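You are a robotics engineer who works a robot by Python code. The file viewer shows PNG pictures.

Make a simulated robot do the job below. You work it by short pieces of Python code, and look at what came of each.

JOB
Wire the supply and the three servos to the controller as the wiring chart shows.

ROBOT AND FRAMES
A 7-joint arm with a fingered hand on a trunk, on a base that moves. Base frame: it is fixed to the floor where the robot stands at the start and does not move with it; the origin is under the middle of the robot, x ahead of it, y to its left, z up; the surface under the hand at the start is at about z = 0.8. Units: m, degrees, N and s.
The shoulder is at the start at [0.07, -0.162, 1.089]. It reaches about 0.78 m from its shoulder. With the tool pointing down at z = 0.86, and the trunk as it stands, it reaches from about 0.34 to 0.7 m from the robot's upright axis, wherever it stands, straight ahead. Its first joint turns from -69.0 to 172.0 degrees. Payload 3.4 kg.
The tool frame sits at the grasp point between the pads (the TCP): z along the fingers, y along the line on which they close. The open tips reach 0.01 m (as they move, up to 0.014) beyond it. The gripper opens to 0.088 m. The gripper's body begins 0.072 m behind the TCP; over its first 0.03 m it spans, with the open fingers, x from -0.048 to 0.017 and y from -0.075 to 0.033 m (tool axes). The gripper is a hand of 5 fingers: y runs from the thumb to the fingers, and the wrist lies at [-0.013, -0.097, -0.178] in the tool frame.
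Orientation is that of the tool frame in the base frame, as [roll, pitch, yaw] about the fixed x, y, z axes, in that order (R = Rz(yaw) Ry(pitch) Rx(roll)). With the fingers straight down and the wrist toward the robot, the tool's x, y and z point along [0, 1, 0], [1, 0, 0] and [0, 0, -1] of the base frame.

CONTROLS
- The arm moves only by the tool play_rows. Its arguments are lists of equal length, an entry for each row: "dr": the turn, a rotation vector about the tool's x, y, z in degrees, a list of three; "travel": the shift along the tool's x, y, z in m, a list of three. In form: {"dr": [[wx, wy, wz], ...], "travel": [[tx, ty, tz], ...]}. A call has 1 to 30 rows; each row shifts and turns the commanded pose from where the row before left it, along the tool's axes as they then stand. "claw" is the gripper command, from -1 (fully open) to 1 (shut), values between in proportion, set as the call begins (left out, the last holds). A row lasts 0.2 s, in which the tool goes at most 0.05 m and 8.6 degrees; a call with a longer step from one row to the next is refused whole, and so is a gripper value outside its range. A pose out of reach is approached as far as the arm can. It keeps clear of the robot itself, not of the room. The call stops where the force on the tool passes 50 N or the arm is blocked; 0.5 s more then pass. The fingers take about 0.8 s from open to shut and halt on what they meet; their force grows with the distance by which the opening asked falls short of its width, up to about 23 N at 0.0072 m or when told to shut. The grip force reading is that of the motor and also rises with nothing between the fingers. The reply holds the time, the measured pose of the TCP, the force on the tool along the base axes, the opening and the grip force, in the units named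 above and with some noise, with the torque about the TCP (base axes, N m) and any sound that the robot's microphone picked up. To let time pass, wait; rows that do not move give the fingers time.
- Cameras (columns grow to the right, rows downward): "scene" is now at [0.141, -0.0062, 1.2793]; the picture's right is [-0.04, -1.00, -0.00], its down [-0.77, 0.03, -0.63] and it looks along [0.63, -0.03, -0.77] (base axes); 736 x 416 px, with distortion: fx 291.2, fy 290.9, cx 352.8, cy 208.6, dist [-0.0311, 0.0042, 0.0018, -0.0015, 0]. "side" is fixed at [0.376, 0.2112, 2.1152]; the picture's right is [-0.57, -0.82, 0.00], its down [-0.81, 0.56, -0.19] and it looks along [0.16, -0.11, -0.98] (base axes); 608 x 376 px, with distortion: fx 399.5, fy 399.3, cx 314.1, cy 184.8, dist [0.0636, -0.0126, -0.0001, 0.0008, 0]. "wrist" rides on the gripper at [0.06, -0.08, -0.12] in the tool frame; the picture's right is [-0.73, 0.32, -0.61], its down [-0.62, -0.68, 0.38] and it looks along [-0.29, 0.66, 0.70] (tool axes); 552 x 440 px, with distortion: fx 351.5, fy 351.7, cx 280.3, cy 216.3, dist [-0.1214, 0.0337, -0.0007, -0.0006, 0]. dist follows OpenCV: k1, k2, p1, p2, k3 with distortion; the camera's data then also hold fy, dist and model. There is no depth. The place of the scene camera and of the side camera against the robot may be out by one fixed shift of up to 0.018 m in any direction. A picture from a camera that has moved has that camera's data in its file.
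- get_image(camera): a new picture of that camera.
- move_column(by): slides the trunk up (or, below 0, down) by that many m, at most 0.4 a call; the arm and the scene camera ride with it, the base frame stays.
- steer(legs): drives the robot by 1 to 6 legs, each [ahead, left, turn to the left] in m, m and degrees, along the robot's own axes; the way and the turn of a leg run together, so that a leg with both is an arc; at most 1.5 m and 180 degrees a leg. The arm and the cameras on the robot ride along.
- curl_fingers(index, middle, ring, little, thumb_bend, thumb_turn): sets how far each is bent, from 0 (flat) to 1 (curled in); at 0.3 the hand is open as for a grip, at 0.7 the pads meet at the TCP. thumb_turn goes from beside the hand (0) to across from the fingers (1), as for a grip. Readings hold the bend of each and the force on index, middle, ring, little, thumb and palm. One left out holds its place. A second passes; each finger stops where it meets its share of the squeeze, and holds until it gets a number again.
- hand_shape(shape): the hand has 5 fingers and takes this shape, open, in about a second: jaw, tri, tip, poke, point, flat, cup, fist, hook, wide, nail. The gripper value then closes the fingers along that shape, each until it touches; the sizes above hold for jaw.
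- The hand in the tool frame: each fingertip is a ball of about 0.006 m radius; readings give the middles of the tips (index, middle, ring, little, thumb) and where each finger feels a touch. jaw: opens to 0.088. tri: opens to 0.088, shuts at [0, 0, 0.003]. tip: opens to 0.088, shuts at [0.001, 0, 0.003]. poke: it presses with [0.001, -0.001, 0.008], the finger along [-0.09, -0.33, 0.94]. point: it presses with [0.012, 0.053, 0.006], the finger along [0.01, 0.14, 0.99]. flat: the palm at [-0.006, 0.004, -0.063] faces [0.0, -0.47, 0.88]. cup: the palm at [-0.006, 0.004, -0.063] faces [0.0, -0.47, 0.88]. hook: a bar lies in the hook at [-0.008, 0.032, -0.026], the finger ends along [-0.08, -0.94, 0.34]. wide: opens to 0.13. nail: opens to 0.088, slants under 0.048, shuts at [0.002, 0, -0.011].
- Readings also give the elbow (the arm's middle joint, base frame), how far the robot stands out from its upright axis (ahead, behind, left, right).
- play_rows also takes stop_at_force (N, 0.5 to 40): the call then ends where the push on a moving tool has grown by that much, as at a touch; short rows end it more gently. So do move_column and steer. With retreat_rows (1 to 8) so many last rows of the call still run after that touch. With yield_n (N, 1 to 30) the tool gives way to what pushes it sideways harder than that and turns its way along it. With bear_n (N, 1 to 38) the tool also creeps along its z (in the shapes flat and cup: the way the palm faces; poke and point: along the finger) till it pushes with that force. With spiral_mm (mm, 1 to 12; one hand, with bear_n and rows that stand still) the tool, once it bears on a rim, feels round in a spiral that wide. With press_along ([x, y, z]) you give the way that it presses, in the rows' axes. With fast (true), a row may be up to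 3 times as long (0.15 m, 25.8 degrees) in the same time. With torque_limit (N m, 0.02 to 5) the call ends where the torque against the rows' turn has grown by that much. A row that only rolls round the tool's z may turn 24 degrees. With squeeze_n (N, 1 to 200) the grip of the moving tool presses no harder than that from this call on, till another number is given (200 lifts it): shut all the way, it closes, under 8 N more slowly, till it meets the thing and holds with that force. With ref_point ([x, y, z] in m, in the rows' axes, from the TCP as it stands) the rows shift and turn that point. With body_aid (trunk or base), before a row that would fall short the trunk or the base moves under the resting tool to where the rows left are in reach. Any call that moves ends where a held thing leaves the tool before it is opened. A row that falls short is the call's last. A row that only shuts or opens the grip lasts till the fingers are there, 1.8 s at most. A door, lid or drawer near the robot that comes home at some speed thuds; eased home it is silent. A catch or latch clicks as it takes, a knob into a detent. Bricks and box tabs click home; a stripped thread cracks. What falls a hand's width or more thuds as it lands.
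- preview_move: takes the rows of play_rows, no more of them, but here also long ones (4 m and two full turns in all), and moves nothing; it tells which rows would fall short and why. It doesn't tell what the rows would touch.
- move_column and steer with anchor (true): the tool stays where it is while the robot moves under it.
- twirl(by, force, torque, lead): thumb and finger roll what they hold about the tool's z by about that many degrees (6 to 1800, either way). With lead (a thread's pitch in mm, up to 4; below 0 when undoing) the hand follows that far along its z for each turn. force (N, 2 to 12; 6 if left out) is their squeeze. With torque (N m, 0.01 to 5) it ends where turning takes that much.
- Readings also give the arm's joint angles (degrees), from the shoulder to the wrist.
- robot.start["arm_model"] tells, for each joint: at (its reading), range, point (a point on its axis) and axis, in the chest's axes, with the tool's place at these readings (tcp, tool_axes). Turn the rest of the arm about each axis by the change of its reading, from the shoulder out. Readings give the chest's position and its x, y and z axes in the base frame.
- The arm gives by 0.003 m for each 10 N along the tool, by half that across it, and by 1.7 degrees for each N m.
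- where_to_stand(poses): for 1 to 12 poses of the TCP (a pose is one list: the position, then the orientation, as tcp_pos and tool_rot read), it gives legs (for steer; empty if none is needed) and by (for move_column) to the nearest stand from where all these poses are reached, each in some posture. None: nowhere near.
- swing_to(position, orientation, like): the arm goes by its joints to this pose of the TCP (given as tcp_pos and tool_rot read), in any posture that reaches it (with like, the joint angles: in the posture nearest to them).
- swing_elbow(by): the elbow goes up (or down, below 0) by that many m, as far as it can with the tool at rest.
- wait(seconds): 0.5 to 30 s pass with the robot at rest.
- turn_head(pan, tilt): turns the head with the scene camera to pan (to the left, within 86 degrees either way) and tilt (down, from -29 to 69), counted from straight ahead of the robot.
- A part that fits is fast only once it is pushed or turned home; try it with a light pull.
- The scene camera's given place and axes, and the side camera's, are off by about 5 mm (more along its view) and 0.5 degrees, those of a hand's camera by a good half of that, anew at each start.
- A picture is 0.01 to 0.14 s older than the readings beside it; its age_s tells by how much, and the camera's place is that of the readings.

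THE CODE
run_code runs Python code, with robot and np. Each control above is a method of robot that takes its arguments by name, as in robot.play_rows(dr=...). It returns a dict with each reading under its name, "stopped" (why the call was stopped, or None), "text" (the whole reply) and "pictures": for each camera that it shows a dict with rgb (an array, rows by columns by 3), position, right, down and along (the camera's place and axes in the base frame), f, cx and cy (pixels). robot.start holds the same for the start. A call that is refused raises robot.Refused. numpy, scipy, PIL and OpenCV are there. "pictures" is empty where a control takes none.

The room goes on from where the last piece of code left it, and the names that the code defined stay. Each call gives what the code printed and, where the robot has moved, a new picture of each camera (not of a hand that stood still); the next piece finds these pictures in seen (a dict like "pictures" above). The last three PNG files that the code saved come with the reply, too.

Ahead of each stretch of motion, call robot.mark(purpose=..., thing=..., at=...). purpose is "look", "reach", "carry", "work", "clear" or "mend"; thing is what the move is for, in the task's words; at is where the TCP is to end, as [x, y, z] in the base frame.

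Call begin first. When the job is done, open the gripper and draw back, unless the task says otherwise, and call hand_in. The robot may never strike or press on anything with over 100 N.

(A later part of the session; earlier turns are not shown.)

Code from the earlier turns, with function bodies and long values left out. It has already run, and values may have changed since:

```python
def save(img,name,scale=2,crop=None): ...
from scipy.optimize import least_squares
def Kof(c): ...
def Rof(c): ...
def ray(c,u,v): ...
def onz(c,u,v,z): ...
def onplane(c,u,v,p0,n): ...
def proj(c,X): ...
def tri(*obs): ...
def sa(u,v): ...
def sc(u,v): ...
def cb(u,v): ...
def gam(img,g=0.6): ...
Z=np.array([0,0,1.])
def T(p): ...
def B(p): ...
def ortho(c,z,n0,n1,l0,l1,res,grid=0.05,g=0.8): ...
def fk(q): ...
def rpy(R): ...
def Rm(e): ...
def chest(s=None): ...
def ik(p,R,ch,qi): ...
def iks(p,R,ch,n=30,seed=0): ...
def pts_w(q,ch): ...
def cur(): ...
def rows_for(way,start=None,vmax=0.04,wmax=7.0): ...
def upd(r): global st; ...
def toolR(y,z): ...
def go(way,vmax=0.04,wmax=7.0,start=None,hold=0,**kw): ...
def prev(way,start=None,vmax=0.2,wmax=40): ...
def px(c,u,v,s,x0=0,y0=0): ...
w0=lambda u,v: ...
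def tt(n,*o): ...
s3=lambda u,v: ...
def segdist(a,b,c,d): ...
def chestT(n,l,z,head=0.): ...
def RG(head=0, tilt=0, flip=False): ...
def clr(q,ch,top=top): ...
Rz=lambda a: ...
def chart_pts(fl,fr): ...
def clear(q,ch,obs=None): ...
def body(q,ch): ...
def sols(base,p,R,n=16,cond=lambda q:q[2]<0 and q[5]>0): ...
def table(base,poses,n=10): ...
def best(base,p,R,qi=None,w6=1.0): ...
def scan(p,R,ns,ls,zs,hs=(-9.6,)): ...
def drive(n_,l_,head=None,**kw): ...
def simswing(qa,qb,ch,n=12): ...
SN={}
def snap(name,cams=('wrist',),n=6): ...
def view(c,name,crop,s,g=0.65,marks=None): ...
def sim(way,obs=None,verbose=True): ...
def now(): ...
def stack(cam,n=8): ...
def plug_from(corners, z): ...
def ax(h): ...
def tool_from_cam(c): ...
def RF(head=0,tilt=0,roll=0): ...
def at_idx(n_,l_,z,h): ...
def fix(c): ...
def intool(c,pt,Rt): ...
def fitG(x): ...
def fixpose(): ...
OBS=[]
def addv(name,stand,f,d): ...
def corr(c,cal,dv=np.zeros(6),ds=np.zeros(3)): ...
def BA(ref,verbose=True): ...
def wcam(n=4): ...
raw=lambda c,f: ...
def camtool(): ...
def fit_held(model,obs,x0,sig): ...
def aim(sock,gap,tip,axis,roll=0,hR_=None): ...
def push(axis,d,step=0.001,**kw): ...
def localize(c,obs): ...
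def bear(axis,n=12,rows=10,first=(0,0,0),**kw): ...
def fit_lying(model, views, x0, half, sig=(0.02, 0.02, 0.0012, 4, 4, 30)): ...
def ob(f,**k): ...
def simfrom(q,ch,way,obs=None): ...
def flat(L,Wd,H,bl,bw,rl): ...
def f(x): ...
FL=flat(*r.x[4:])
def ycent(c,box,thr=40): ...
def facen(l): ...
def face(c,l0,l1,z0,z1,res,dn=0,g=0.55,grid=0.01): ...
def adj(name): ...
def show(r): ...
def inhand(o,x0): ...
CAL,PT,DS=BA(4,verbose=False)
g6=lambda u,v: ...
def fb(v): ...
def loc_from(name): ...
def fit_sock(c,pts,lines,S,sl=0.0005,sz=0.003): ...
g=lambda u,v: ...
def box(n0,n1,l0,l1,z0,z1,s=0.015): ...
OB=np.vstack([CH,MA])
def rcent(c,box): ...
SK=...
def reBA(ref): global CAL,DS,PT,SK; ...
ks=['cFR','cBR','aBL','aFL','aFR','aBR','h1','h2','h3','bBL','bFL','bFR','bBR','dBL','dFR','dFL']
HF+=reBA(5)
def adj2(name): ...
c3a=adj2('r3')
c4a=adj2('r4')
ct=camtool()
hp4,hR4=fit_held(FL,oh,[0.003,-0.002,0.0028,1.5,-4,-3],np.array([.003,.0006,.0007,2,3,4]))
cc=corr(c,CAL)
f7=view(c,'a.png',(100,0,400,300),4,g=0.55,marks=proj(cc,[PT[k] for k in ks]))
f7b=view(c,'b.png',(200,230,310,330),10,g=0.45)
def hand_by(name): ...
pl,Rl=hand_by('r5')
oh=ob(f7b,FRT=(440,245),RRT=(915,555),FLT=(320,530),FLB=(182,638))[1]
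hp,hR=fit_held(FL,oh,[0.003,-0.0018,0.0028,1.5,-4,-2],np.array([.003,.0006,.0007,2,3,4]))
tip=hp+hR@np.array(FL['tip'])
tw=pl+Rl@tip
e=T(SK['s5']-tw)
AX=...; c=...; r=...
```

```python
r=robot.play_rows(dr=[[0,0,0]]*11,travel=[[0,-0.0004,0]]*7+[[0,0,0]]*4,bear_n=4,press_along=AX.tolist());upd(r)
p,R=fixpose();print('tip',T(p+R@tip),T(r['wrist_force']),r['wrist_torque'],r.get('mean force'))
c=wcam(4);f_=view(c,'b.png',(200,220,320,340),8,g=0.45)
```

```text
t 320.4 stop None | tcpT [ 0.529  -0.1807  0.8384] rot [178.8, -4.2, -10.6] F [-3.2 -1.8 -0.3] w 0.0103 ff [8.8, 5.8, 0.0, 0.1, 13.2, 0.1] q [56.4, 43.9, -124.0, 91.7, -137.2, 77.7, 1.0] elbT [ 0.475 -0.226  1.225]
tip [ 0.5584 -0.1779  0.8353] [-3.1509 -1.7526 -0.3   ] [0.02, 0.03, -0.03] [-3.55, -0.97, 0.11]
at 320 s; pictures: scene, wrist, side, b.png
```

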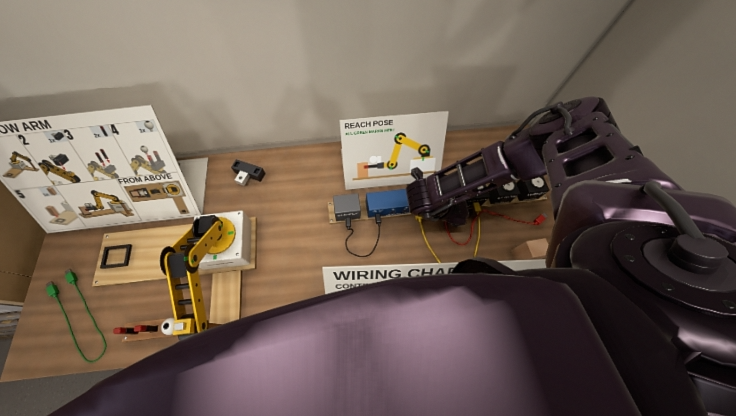

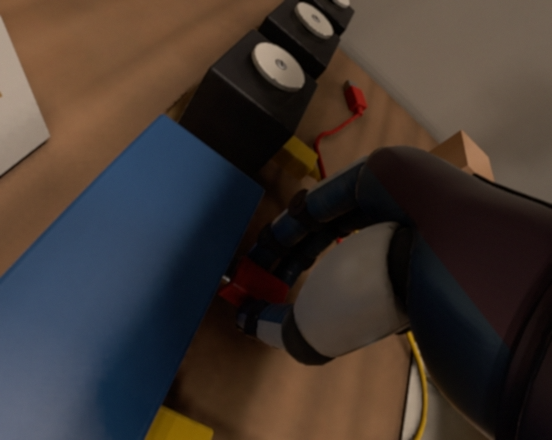

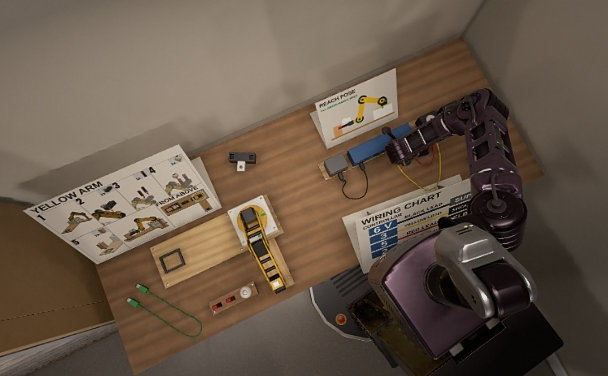

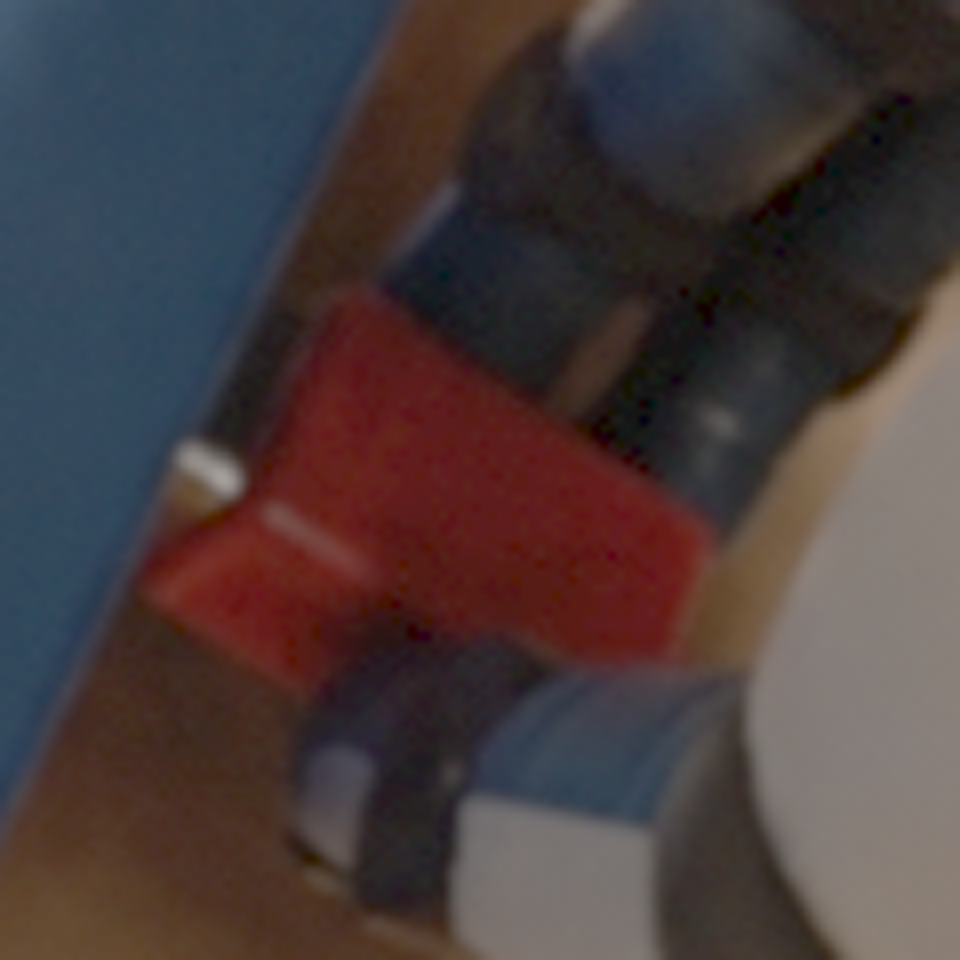

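```python
r=robot.play_rows(dr=[[0,0,0]]*7,travel=[[0,0,0]]*7,bear_n=10,press_along=AX.tolist(),squeeze_n=17);upd(r)
p,R=fixpose();print('tip',T(p+R@tip),T(r['wrist_force']),r['wrist_torque'],r.get('mean force'),r['fingertips'])
c=wcam(4);f_=view(c,'b.png',(200,220,320,340),8,g=0.45)
```

```text
t 322.2 stop None | tcpT [ 0.5366 -0.1793  0.8382] rot [178.7, -4.0, -10.5] F [-5.6 -0.2  1.1] w 0.0104 ff [10.1, 6.8, 0.0, 0.1, 16.2, 0.0] q [56.6, 43.5, -123.6, 90.3, -136.5, 77.2, -0.2] elbT [ 0.476 -0.224  1.226]
tip [ 0.5654 -0.1766  0.8354] [-5.6381 -0.2481  1.1   ] [-0.02, -0.02, 0.03] [-4.77, 0.22, 0.49] [[0.0066, 0.009, 0.003], [-0.0088, 0.0093, 0.0024], [-0.0211, -0.0031, -0.0549], [-0.0322, -0.0041, -0.06], [-0.0012, -0.0139, 0.0023]]
at 322 s; pictures: scene, wrist, side, b.png
```

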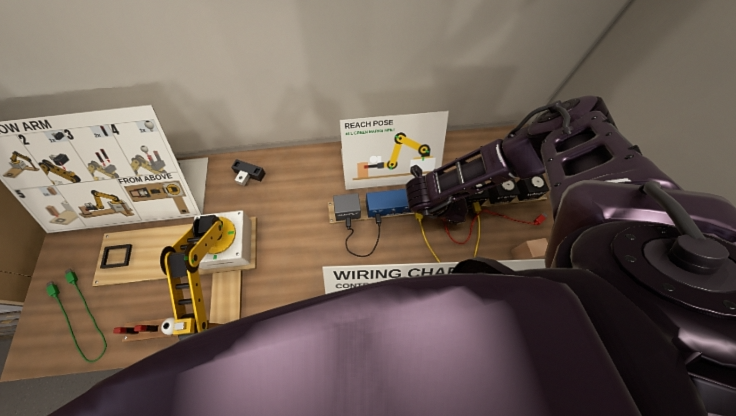

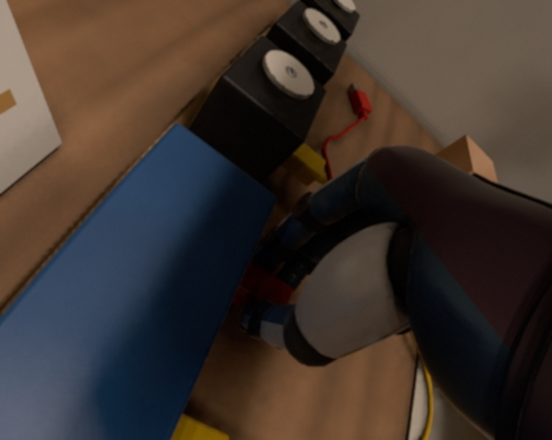

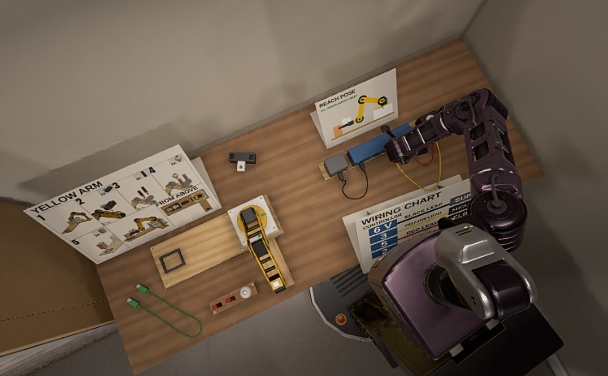

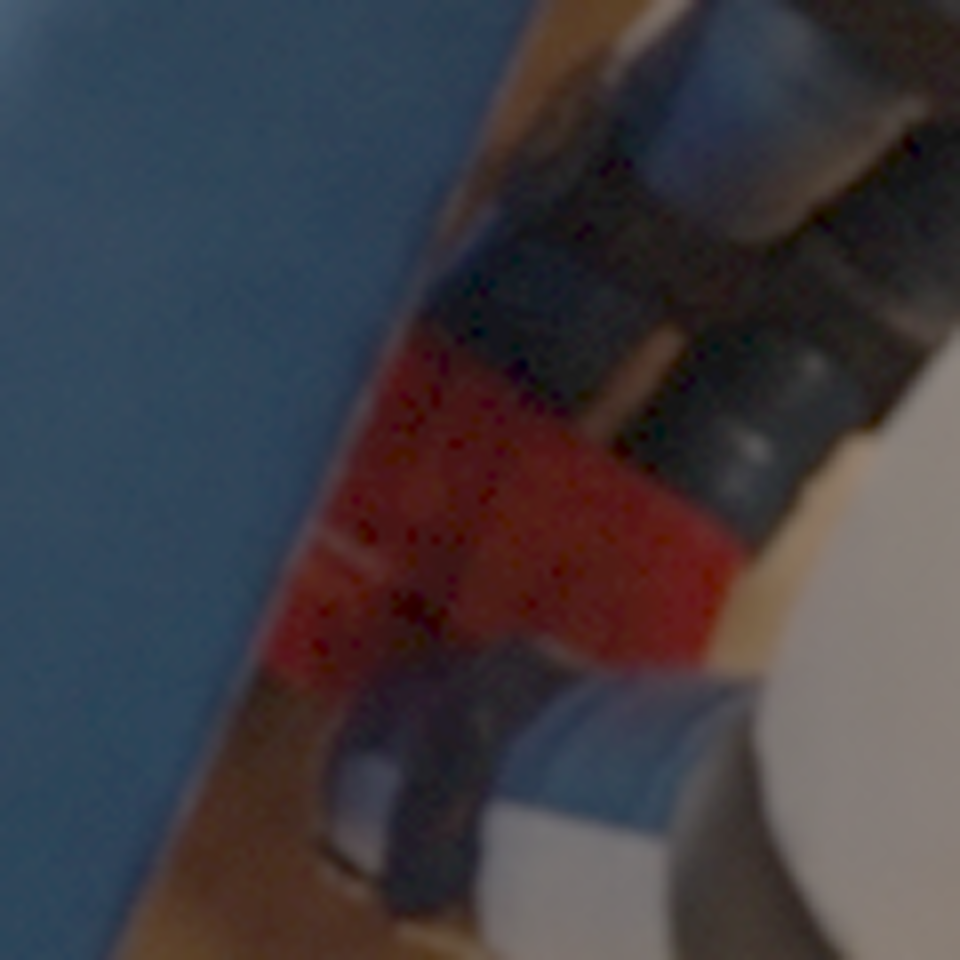

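```python
r=robot.play_rows(dr=[[0,0,0]]*10,travel=[[0,-0.0004,0]]*3+[[0,0,0]]*7,bear_n=22,press_along=AX.tolist(),squeeze_n=200);upd(r);print(r['fingertips'],r['wrist_torque'],r.get('mean force'))
c=wcam(4);f_=view(c,'b.png',(200,220,320,340),8,g=0.45)
```

```text
t 324.4 stop None | tcpT [ 0.5493 -0.1797  0.8377] rot [178.5, -4.1, -10.7] F [-16.2  -1.7   1.9] w 0.0104 ff [11.8, 11.7, 0.0, 0.0, 20.7, 0.1] q [57.1, 42.4, -122.9, 87.1, -134.7, 76.5, -2.9] elbT [ 0.479 -0.22   1.227]
   >>> heard: snap
[[0.0009, 0.0089, 0.0032], [-0.0102, 0.0103, 0.0023], [-0.0211, -0.0031, -0.0549], [-0.0322, -0.0041, -0.06], [-0.0078, -0.0137, 0.0012]] [0.0, 0.07, -0.02] [-15.03, 0.23, 1.67]
at 324 s; pictures: scene, wrist, side, b.png
```

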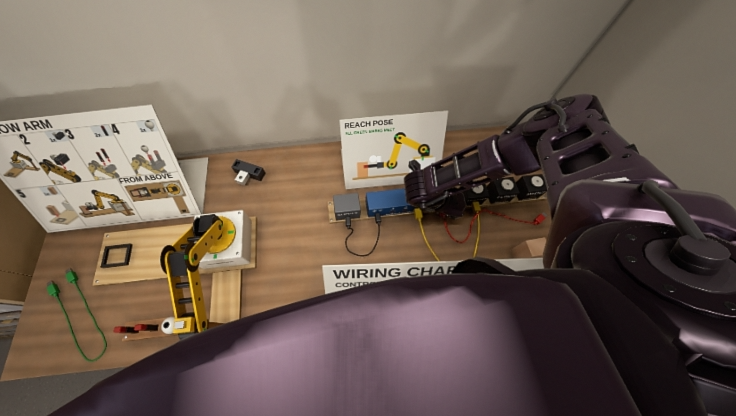

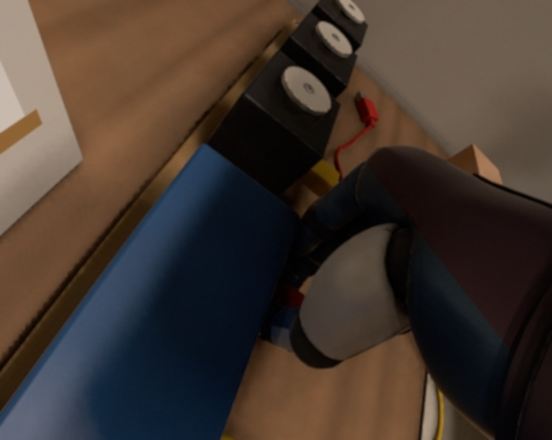

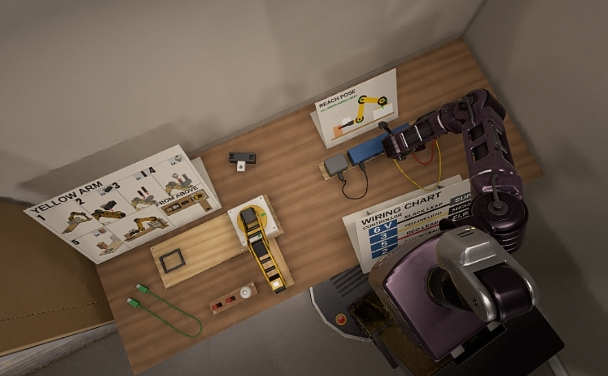

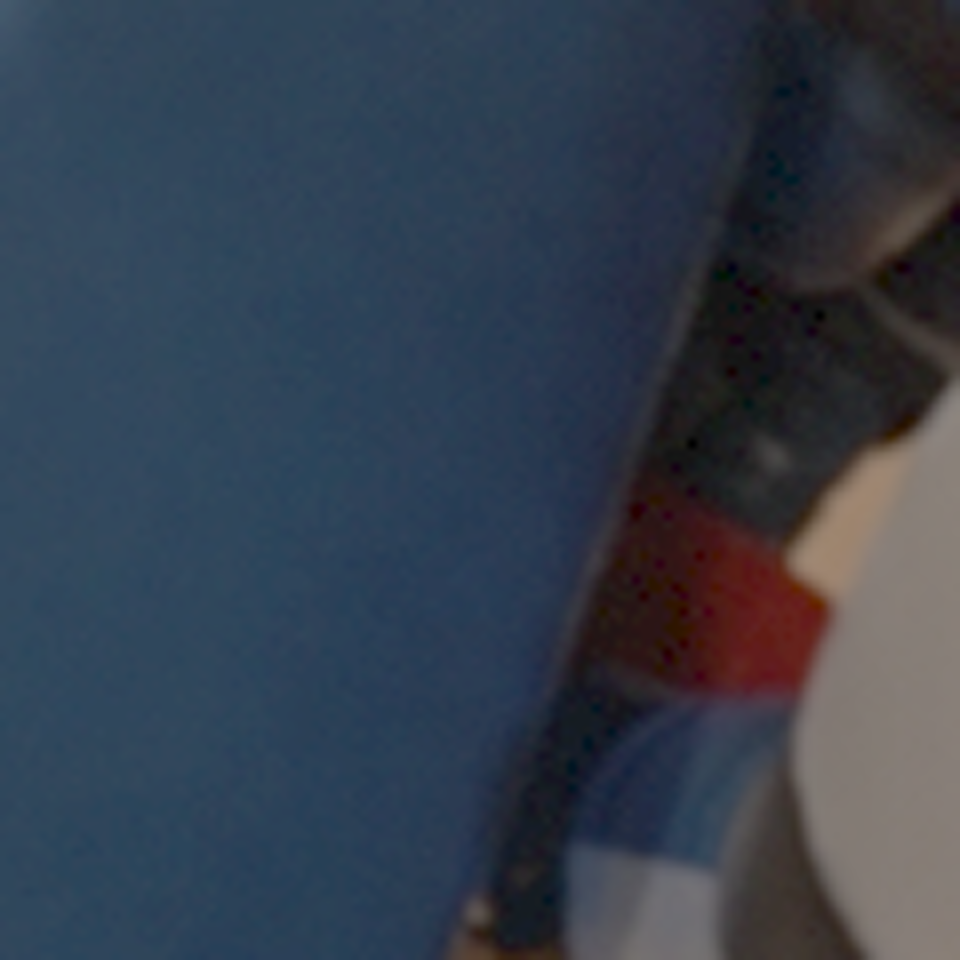

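```python
robot.mark(purpose='clear',thing='red lead in socket 5',at=B([0.52,-0.2,0.9]).tolist())
d=-AX*0.0038+np.array([0,0.0002,0])
r=robot.play_rows(dr=[[0,0,0]]*4,travel=[d.tolist()]*4);upd(r)
p,R=cur()
r=go([(p-0.003*B(ax(HF)),R)],hold=1,claw=0.3)
r=go([(B([0.533,-0.18,0.85]),R,0.008),(B([0.522,-0.195,0.90]),RF(-8,5),0.02)])
snap('r6',n=6);c=corr(SN['r6']['wrist'],CAL);f9=view(c,'a.png',(240,50,400,210),7,g=0.55)
b=fix(stack('scene',4));fc=view(b,'c.png',(420,170,580,280),8)
```

```text
t 325.4 stop None | tcpT [ 0.5473 -0.1791  0.8394] rot [178.6, -4.6, -10.5] F [ 1.6 -2.1 -0.9] w 0.0109 ff [12.3, 10.0, 0.0, 0.1, 20.9, 0.0] q [56.8, 43.2, -123.1, 89.4, -136.4, 77.4, -0.7] elbT [ 0.478 -0.223  1.223]
t 326.2 stop None | tcpT [ 0.5402 -0.179   0.8395] rot [178.6, -4.5, -10.7] F [ 0.1  0.1 -0.1] w 0.0288 ff [0.0, 0.0, 0.1, 0.0, 0.0, 0.1] q [56.5, 43.4, -123.2, 90.0, -136.7, 77.6, -0.1] elbT [ 0.475 -0.225  1.226]
t 327.8 stop None | tcpT [ 0.522  -0.1975  0.9001] rot [-179.7, -4.9, -17.8] F [-0.3 -0.5  0.1] w 0.0315 ff [0.0, 0.1, 0.0, 0.1, 0.0, 0.0] q [67.6, 52.9, -128.4, 106.2, -131.9, 81.3, 5.8] elbT [ 0.471 -0.263  1.276]
at 328 s; pictures: scene, wrist, side, a.png, c.png
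```

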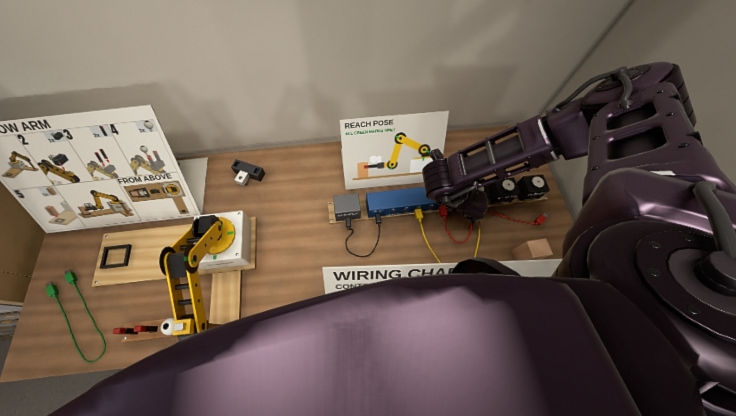

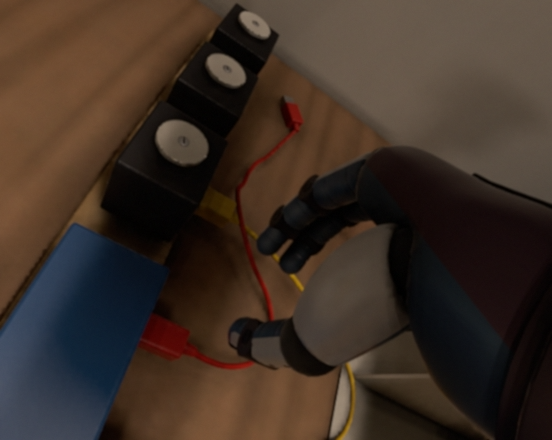

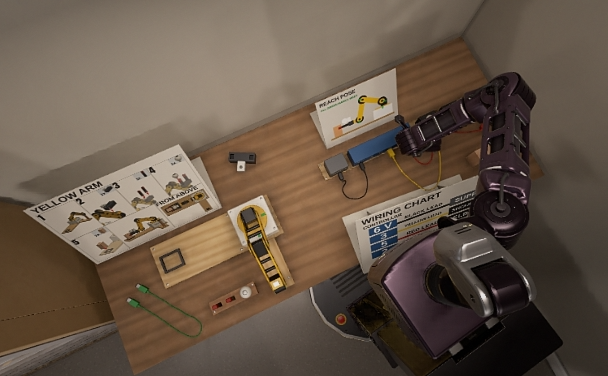

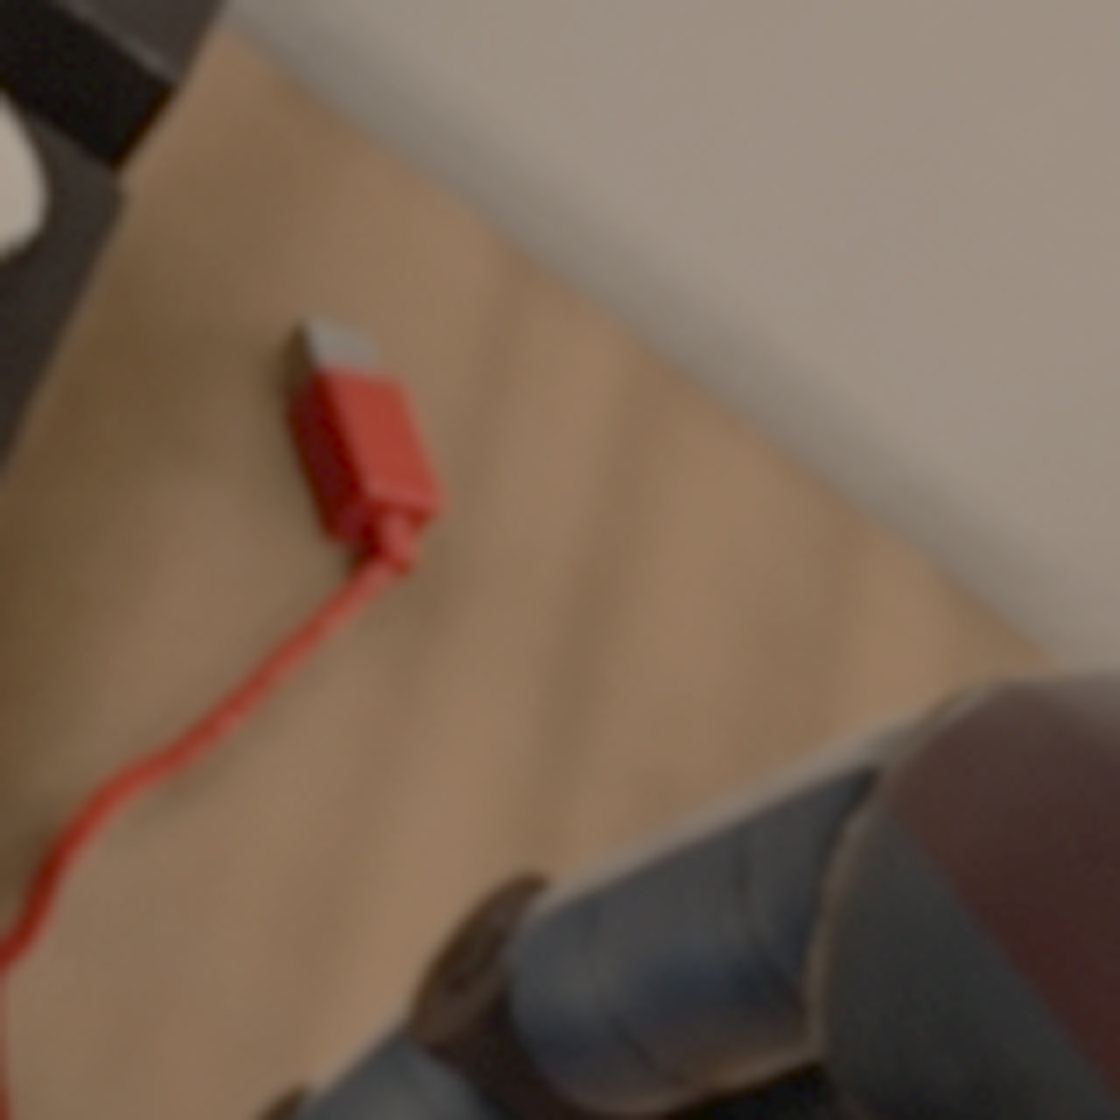

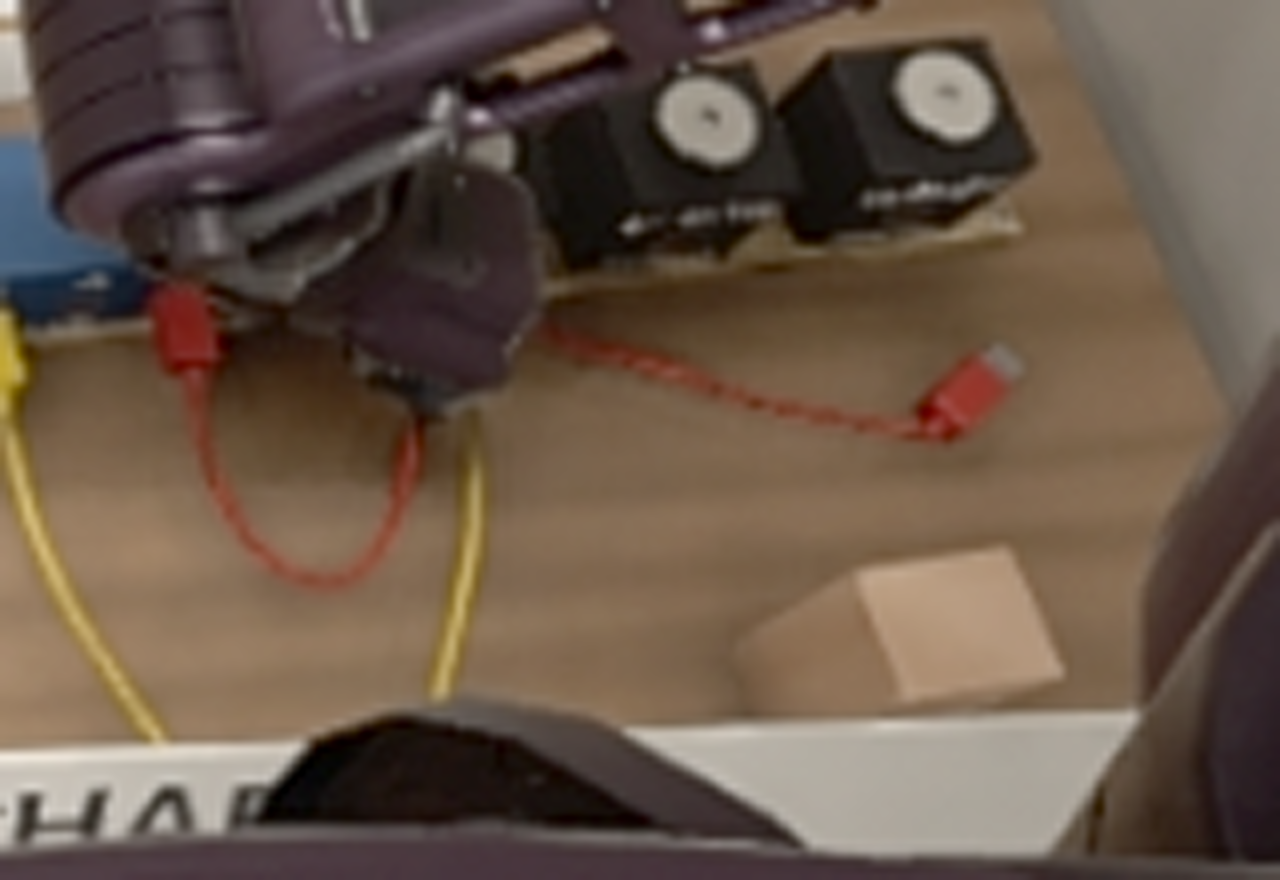

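```python
x=fit_lying(FL,[ob(f9,FLT=(322,365),FRT=(398,375),RRT=(445,505),RLT=(363,502),RLB=(328,535),bTL=(303,320))],(0.5,-0.43,-58),0.0056)
BL=box(0.39,0.433,-0.39,-0.34,0.80,0.865,0.01);OB2=np.vstack([OB,BL])
Rp=RF(x[5],5);pc=B(x[:3])
way=[(B([0.52,-0.30,0.915]),RF(-35,5)),(pc+Z*0.08+B([0,0.015,0]),RF(x[5]+3,5)),(pc+Z*0.04,Rp,0.02)]
q=sim(way+[(pc+Z*0.004,Rp)],OB2);prev(way+[(pc+Z*0.004,Rp)])
q=simfrom(q,chest(),[(pc+Z*0.03,Rp),(B([0.505,-0.39,0.845]),RF(-25,5)),(B([0.515,-0.352,0.84]),RF(0,5)),(B([0.545,-0.352,0.838]),RF(0,5))],OB2)
```

```text
lying [  0.5013  -0.447    0.8071  -1.2012   0.6485 -56.5952] res [-0.2 -0.5  0.1  0.5  0.1  0.6  0.6 -1.  -0.3  0.7 -0.3 -0.3]
  sim [ 0.52  -0.3    0.915] [  69.   65. -124.   94. -116.   75.    1.] [ 0.43 -0.31  1.3 ] ('fing', 0.066, 'wall', 0.193)
  sim [ 0.501 -0.432  0.887] [  58.   65. -121.   60.  -95.   62.  -19.] [ 0.42 -0.31  1.28] ('fing', 0.045, 'wall', 0.094)
  sim [ 0.501 -0.447  0.847] [  46.   55. -115.   36.  -84.   60.  -30.] [ 0.42 -0.28  1.22] ('fing', 0.044, 'wall', 0.081)
  unreachable [ 0.501 -0.447  0.811] 0.78
  sim [ 0.501 -0.447  0.811] [  36.   42. -110.   12.  -76.   58.  -43.] [ 0.42 -0.23  1.17] ('hand', 0.031, 'wall', 0.084)
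  worst ('hand', 0.031) wall 0.081
would fall short: row 6 (row 6: the arm is stretched; short by 0.012 m and 0.0 degrees; the last pose is in reach with the trunk moved by -0.1 m; with body_aid the robot looks for a place from which the rows are in reach)
fingertips at the last pose, as now bent (base frame): [[0.404, -0.538, 0.808], [0.398, -0.524, 0.807], [0.416, -0.497, 0.854], [0.413, -0.488, 0.859], [0.441, -0.514, 0.808]]
   [ 0.501 -0.447  0.837] [  36.   39. -110.    2.  -72.   63.  -51.] [ 0.42 -0.21  1.16] ('fing', 0.045) wall 0.079 ERR 0.38
   [ 0.505 -0.39   0.845] [  37.   33. -147.    2.  -49.   57.  -65.] [ 0.42 -0.19  1.14] ('fing', 0.047) wall 0.086 ERR 6.18
   [ 0.515 -0.352  0.84 ] [  36.   29. -147.    2.  -56.   46.  -77.] [ 0.42 -0.17  1.13] ('up', 0.037) wall 0.109 ERR 9.26
   [ 0.545 -0.352  0.838] [  38.   28. -147.    2.  -57.   46.  -77.] [ 0.43 -0.17  1.14] ('up', 0.046) wall 0.128 ERR 7.67
at 328 s; pictures: scene, wrist, side
```

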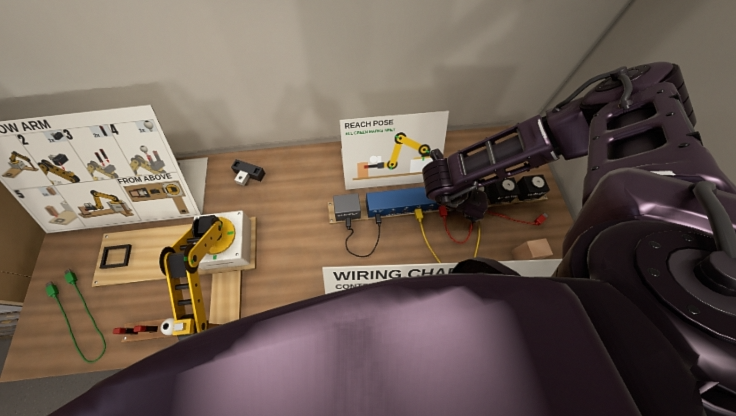

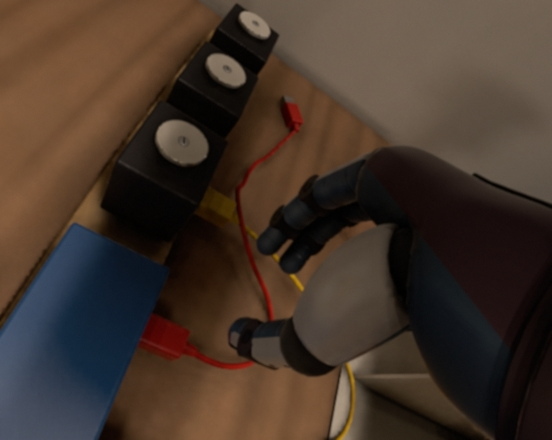

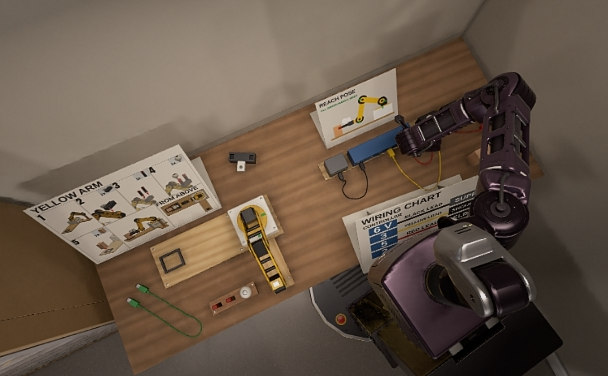

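```python
robot.mark(purpose='reach',thing='red lead, free plug',at=(pc+Z*0.004).tolist())
r=drive(0.16,0.02)
way=[(B([0.515,-0.35,0.91]),RF(-35,5)),(pc+Z*0.08+B([0,0.015,0]),RF(x[5]+3,5)),(pc+Z*0.04,Rp,0.02)]
q=sim(way+[(pc+Z*0.004,Rp)],OB2)
r=go(way,vmax=0.035);now()
snap('r7',n=6);c=corr(SN['r7']['wrist'],CAL)
f6=view(c,'a.png',(130,200,330,380),6,g=0.55,marks=proj(c,np.array(list(FL.values()))@RF(x[5]).T+pc))
```

```text
t 329.5 stop None | tcpT [ 0.5269 -0.2625  0.9002] rot [-179.8, -4.8, -17.5] F [ 0.9  0.5 -1. ] w 0.0315 ff [0.0, 0.1, 0.1, 0.0, 0.0, 0.0] q [67.5, 52.9, -128.4, 106.3, -131.9, 81.4, 5.8] elbT [ 0.476 -0.328  1.276]
base [0.1628 0.0189 0.    ] -0.1
  sim [ 0.515 -0.35   0.91 ] [  68.   64. -124.   96. -117.   76.    5.] [ 0.44 -0.37  1.3 ] ('fing', 0.055, 'wall', 0.131)
  sim [ 0.501 -0.432  0.887] [  61.   65. -122.   75. -102.   67.   -3.] [ 0.43 -0.38  1.29] ('fing', 0.045, 'wall', 0.094)
  sim [ 0.501 -0.447  0.847] [  53.   58. -119.   59.  -94.   62.  -10.] [ 0.43 -0.35  1.25] ('fing', 0.044, 'wall', 0.081)
  sim [ 0.501 -0.447  0.811] [  45.   51. -117.   45.  -89.   59.  -16.] [ 0.44 -0.33  1.21] ('hand', 0.035, 'wall', 0.081)
  worst ('hand', 0.035) wall 0.081
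t 331.8 stop None | tcpT [ 0.5033 -0.4472  0.8475] rot [-179.9, -4.8, -66.2] F [-0.3 -0.1  0. ] w 0.0315 ff [0.0, 0.0, 0.0, 0.0, 0.1, 0.1] q [52.4, 58.7, -118.1, 59.6, -94.8, 62.4, -9.8] elbT [ 0.436 -0.352  1.248]
  now ('fore', 0.149, 'wall', 0.08)
at 332 s; pictures: scene, wrist, side, a.png
```

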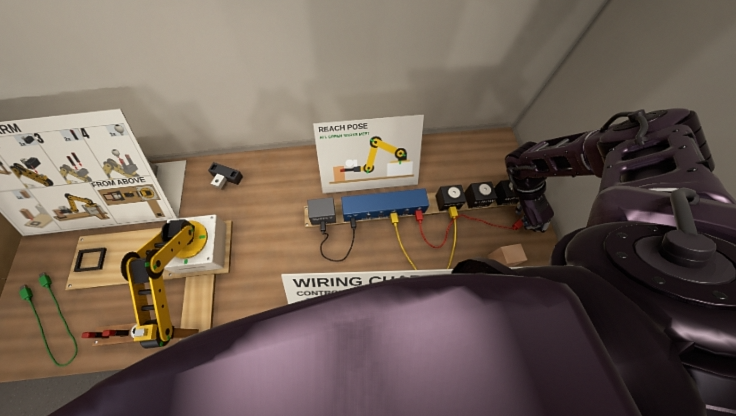

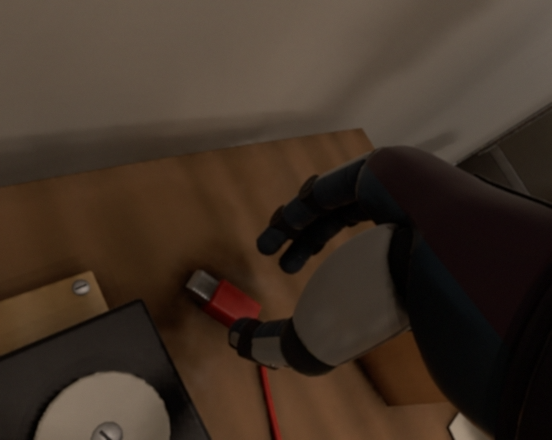

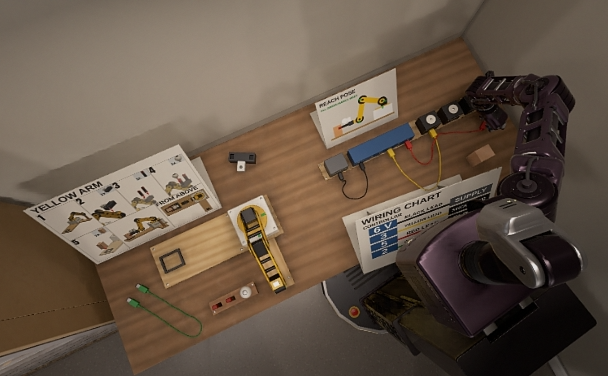

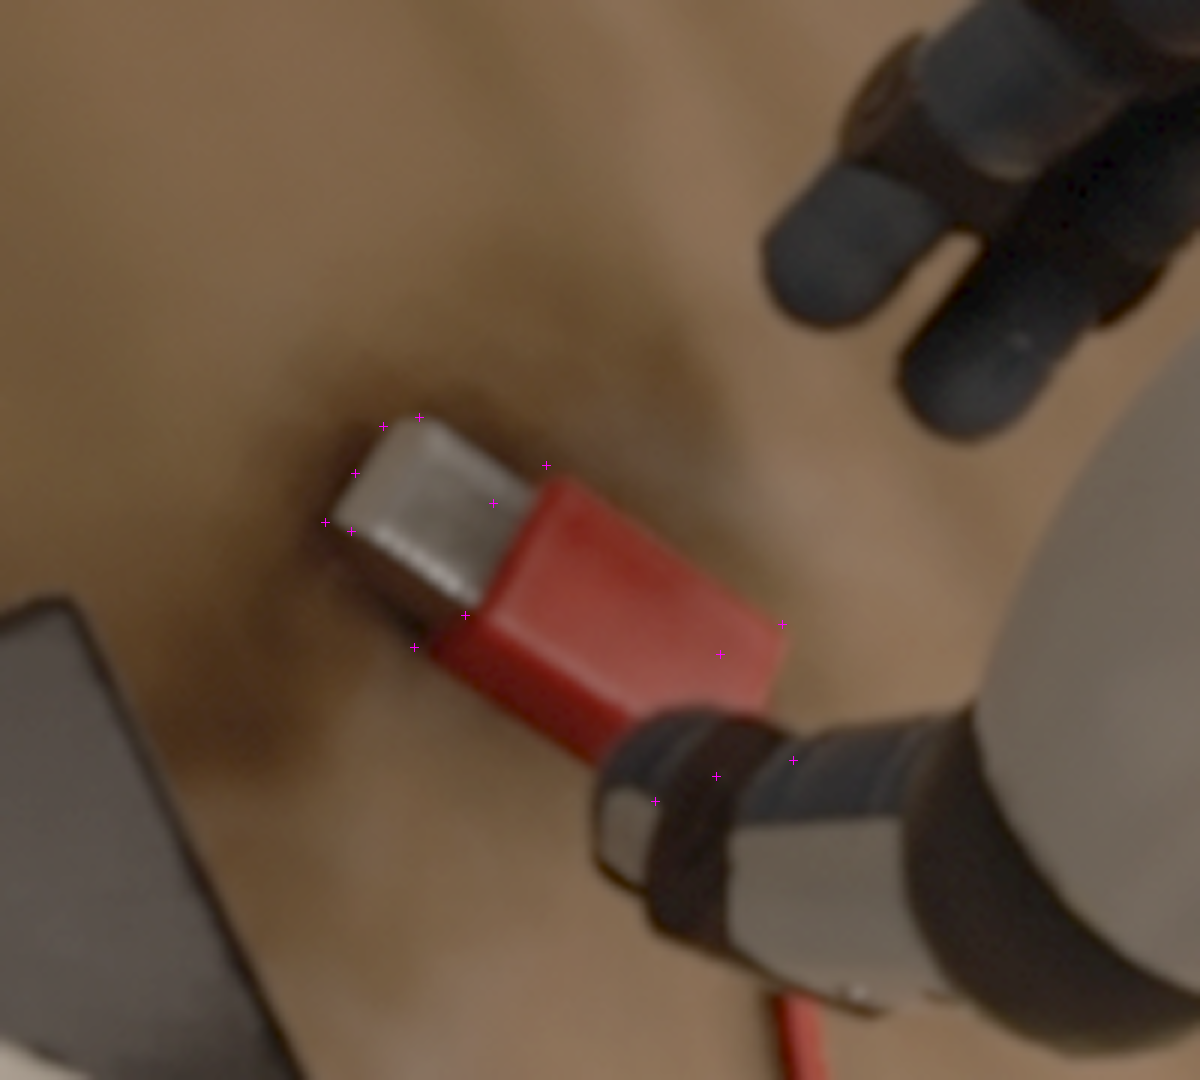

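```python
x=fit_lying(FL,[ob(f6,FRT=(558,468),RRT=(795,637),FLT=(480,615),FLB=(428,652),bTL=(367,530),bTR=(432,415))],(0.501,-0.447,-57),0.0056)
Rp=RF(x[5],5);pc=B([x[0],x[1],0.8073])
pg=pc-Rp@np.array([0.0035,-0.001,0.0048]);print(T(pg))
ct=camtool();Rt=Rof(c)@Rof(ct).T;pt=c['position']-Rt@ct['position'];print(T(pt))
r=go([(pg+Z*0.009,Rp,0.012),(pg+Z*0.001,Rp,0.004)],start=(pt,Rt))
c=wcam(4);f2=view(c,'a.png',(170,200,330,360),6,g=0.5);now()
```

```text
lying [  0.5006  -0.446    0.8072   0.8598  -0.3157 -58.2307] res [ 0.5  0.2 -0.3 -0.6 -0.3  0.  -0.3 -0.4 -0.2 -0.   0.6  0.7]
[ 0.4977 -0.4432  0.8118]
[ 0.5036 -0.446   0.8466]
t 333.1 stop None | tcpT [ 0.4954 -0.444   0.8136] rot [179.8, -4.7, -67.6] F [0.3 0.7 0.3] w 0.0315 ff [0.1, 0.0, 0.0, 0.1, 0.1, 0.1] q [45.8, 52.7, -116.4, 49.4, -90.6, 59.4, -12.5] elbT [ 0.436 -0.335  1.217]
  now ('fore', 0.123, 'wall', 0.084)
at 333 s; pictures: scene, wrist, side, a.png
```

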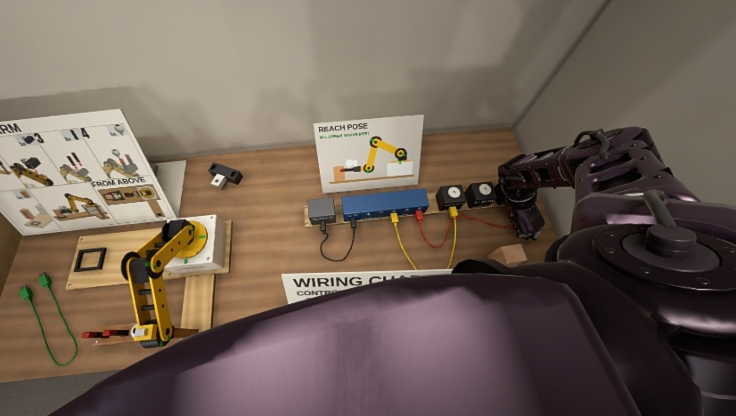

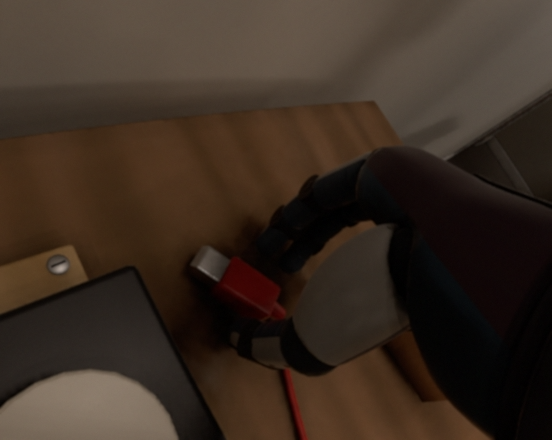

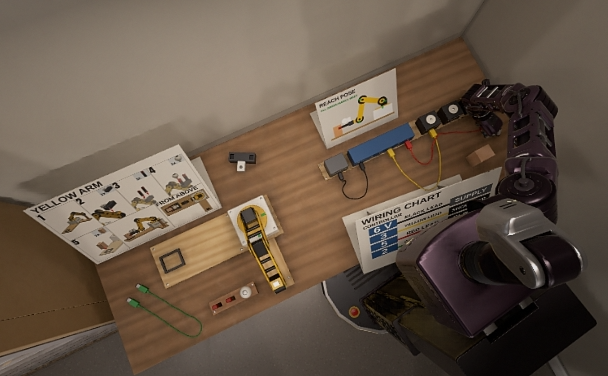

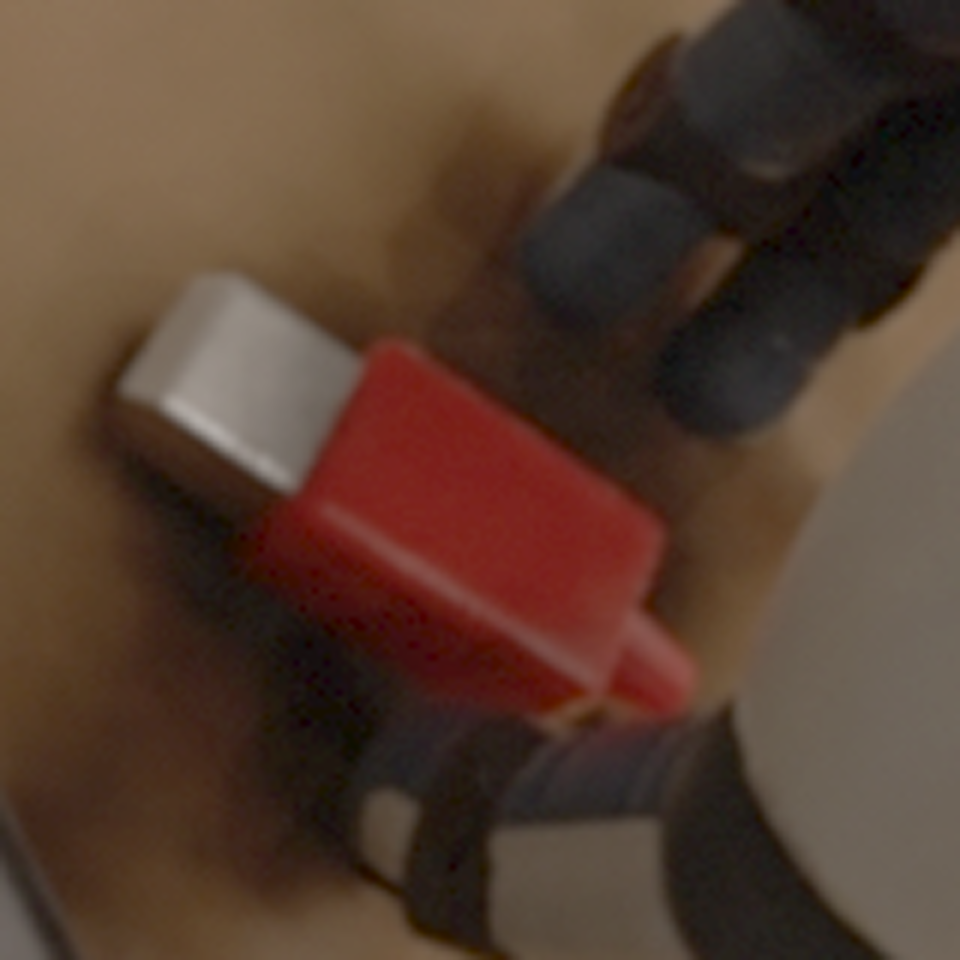

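```python
d,pt,Rt=inhand(ob(f2,FRT=(388,330),RRT=(672,528),FLT=(298,503),FLB=(240,555),RLT=(595,692),bTL=(155,402),bTR=(232,270)),(0.5006,-0.446,-58))
e=d-np.array([0.0036,-0.001,0.0048]);print(e)
if np.abs(e).max()<0.004:
    r=robot.play_rows(dr=[[0,0,0]]*5,travel=[e.tolist()]+[[0,0,0]]*4,claw=1,squeeze_n=14);upd(r);print(r['fingertips'])
c=wcam(6);f2=view(c,'a.png',(170,200,330,360),6,g=0.5)
```

```text
lying [  0.5001  -0.4467   0.8069   0.5011  -1.6157 -58.2248] res [ 0.1  0.  -0.3 -1.  -0.3 -0.3 -1.1 -0.6  0.9  1.1  0.2  0.1  0.6  0.5]
tcp by cam [ 0.4942 -0.4429  0.8129] plug in tool [ 0.0059 -0.003   0.0064] [0.9964 0.0038 0.0842]
[ 0.0023 -0.002   0.0016]
t 334.6 stop None | tcpT [ 0.4976 -0.4454  0.8124] rot [179.9, -4.9, -67.5] F [-0.4 -0.3 -0.2] w 0.0129 ff [6.5, 5.9, 0.1, 0.0, 12.5, 0.0] q [45.5, 52.0, -116.1, 47.8, -90.1, 59.5, -13.4] elbT [ 0.437 -0.327  1.217]
[[0.0073, 0.011, 0.0024], [-0.0074, 0.0123, 0.0027], [-0.0209, -0.0055, -0.0486], [-0.0308, -0.0064, -0.0546], [-0.0002, -0.0125, 0.0016]]
at 335 s; pictures: scene, wrist, side, a.png
```

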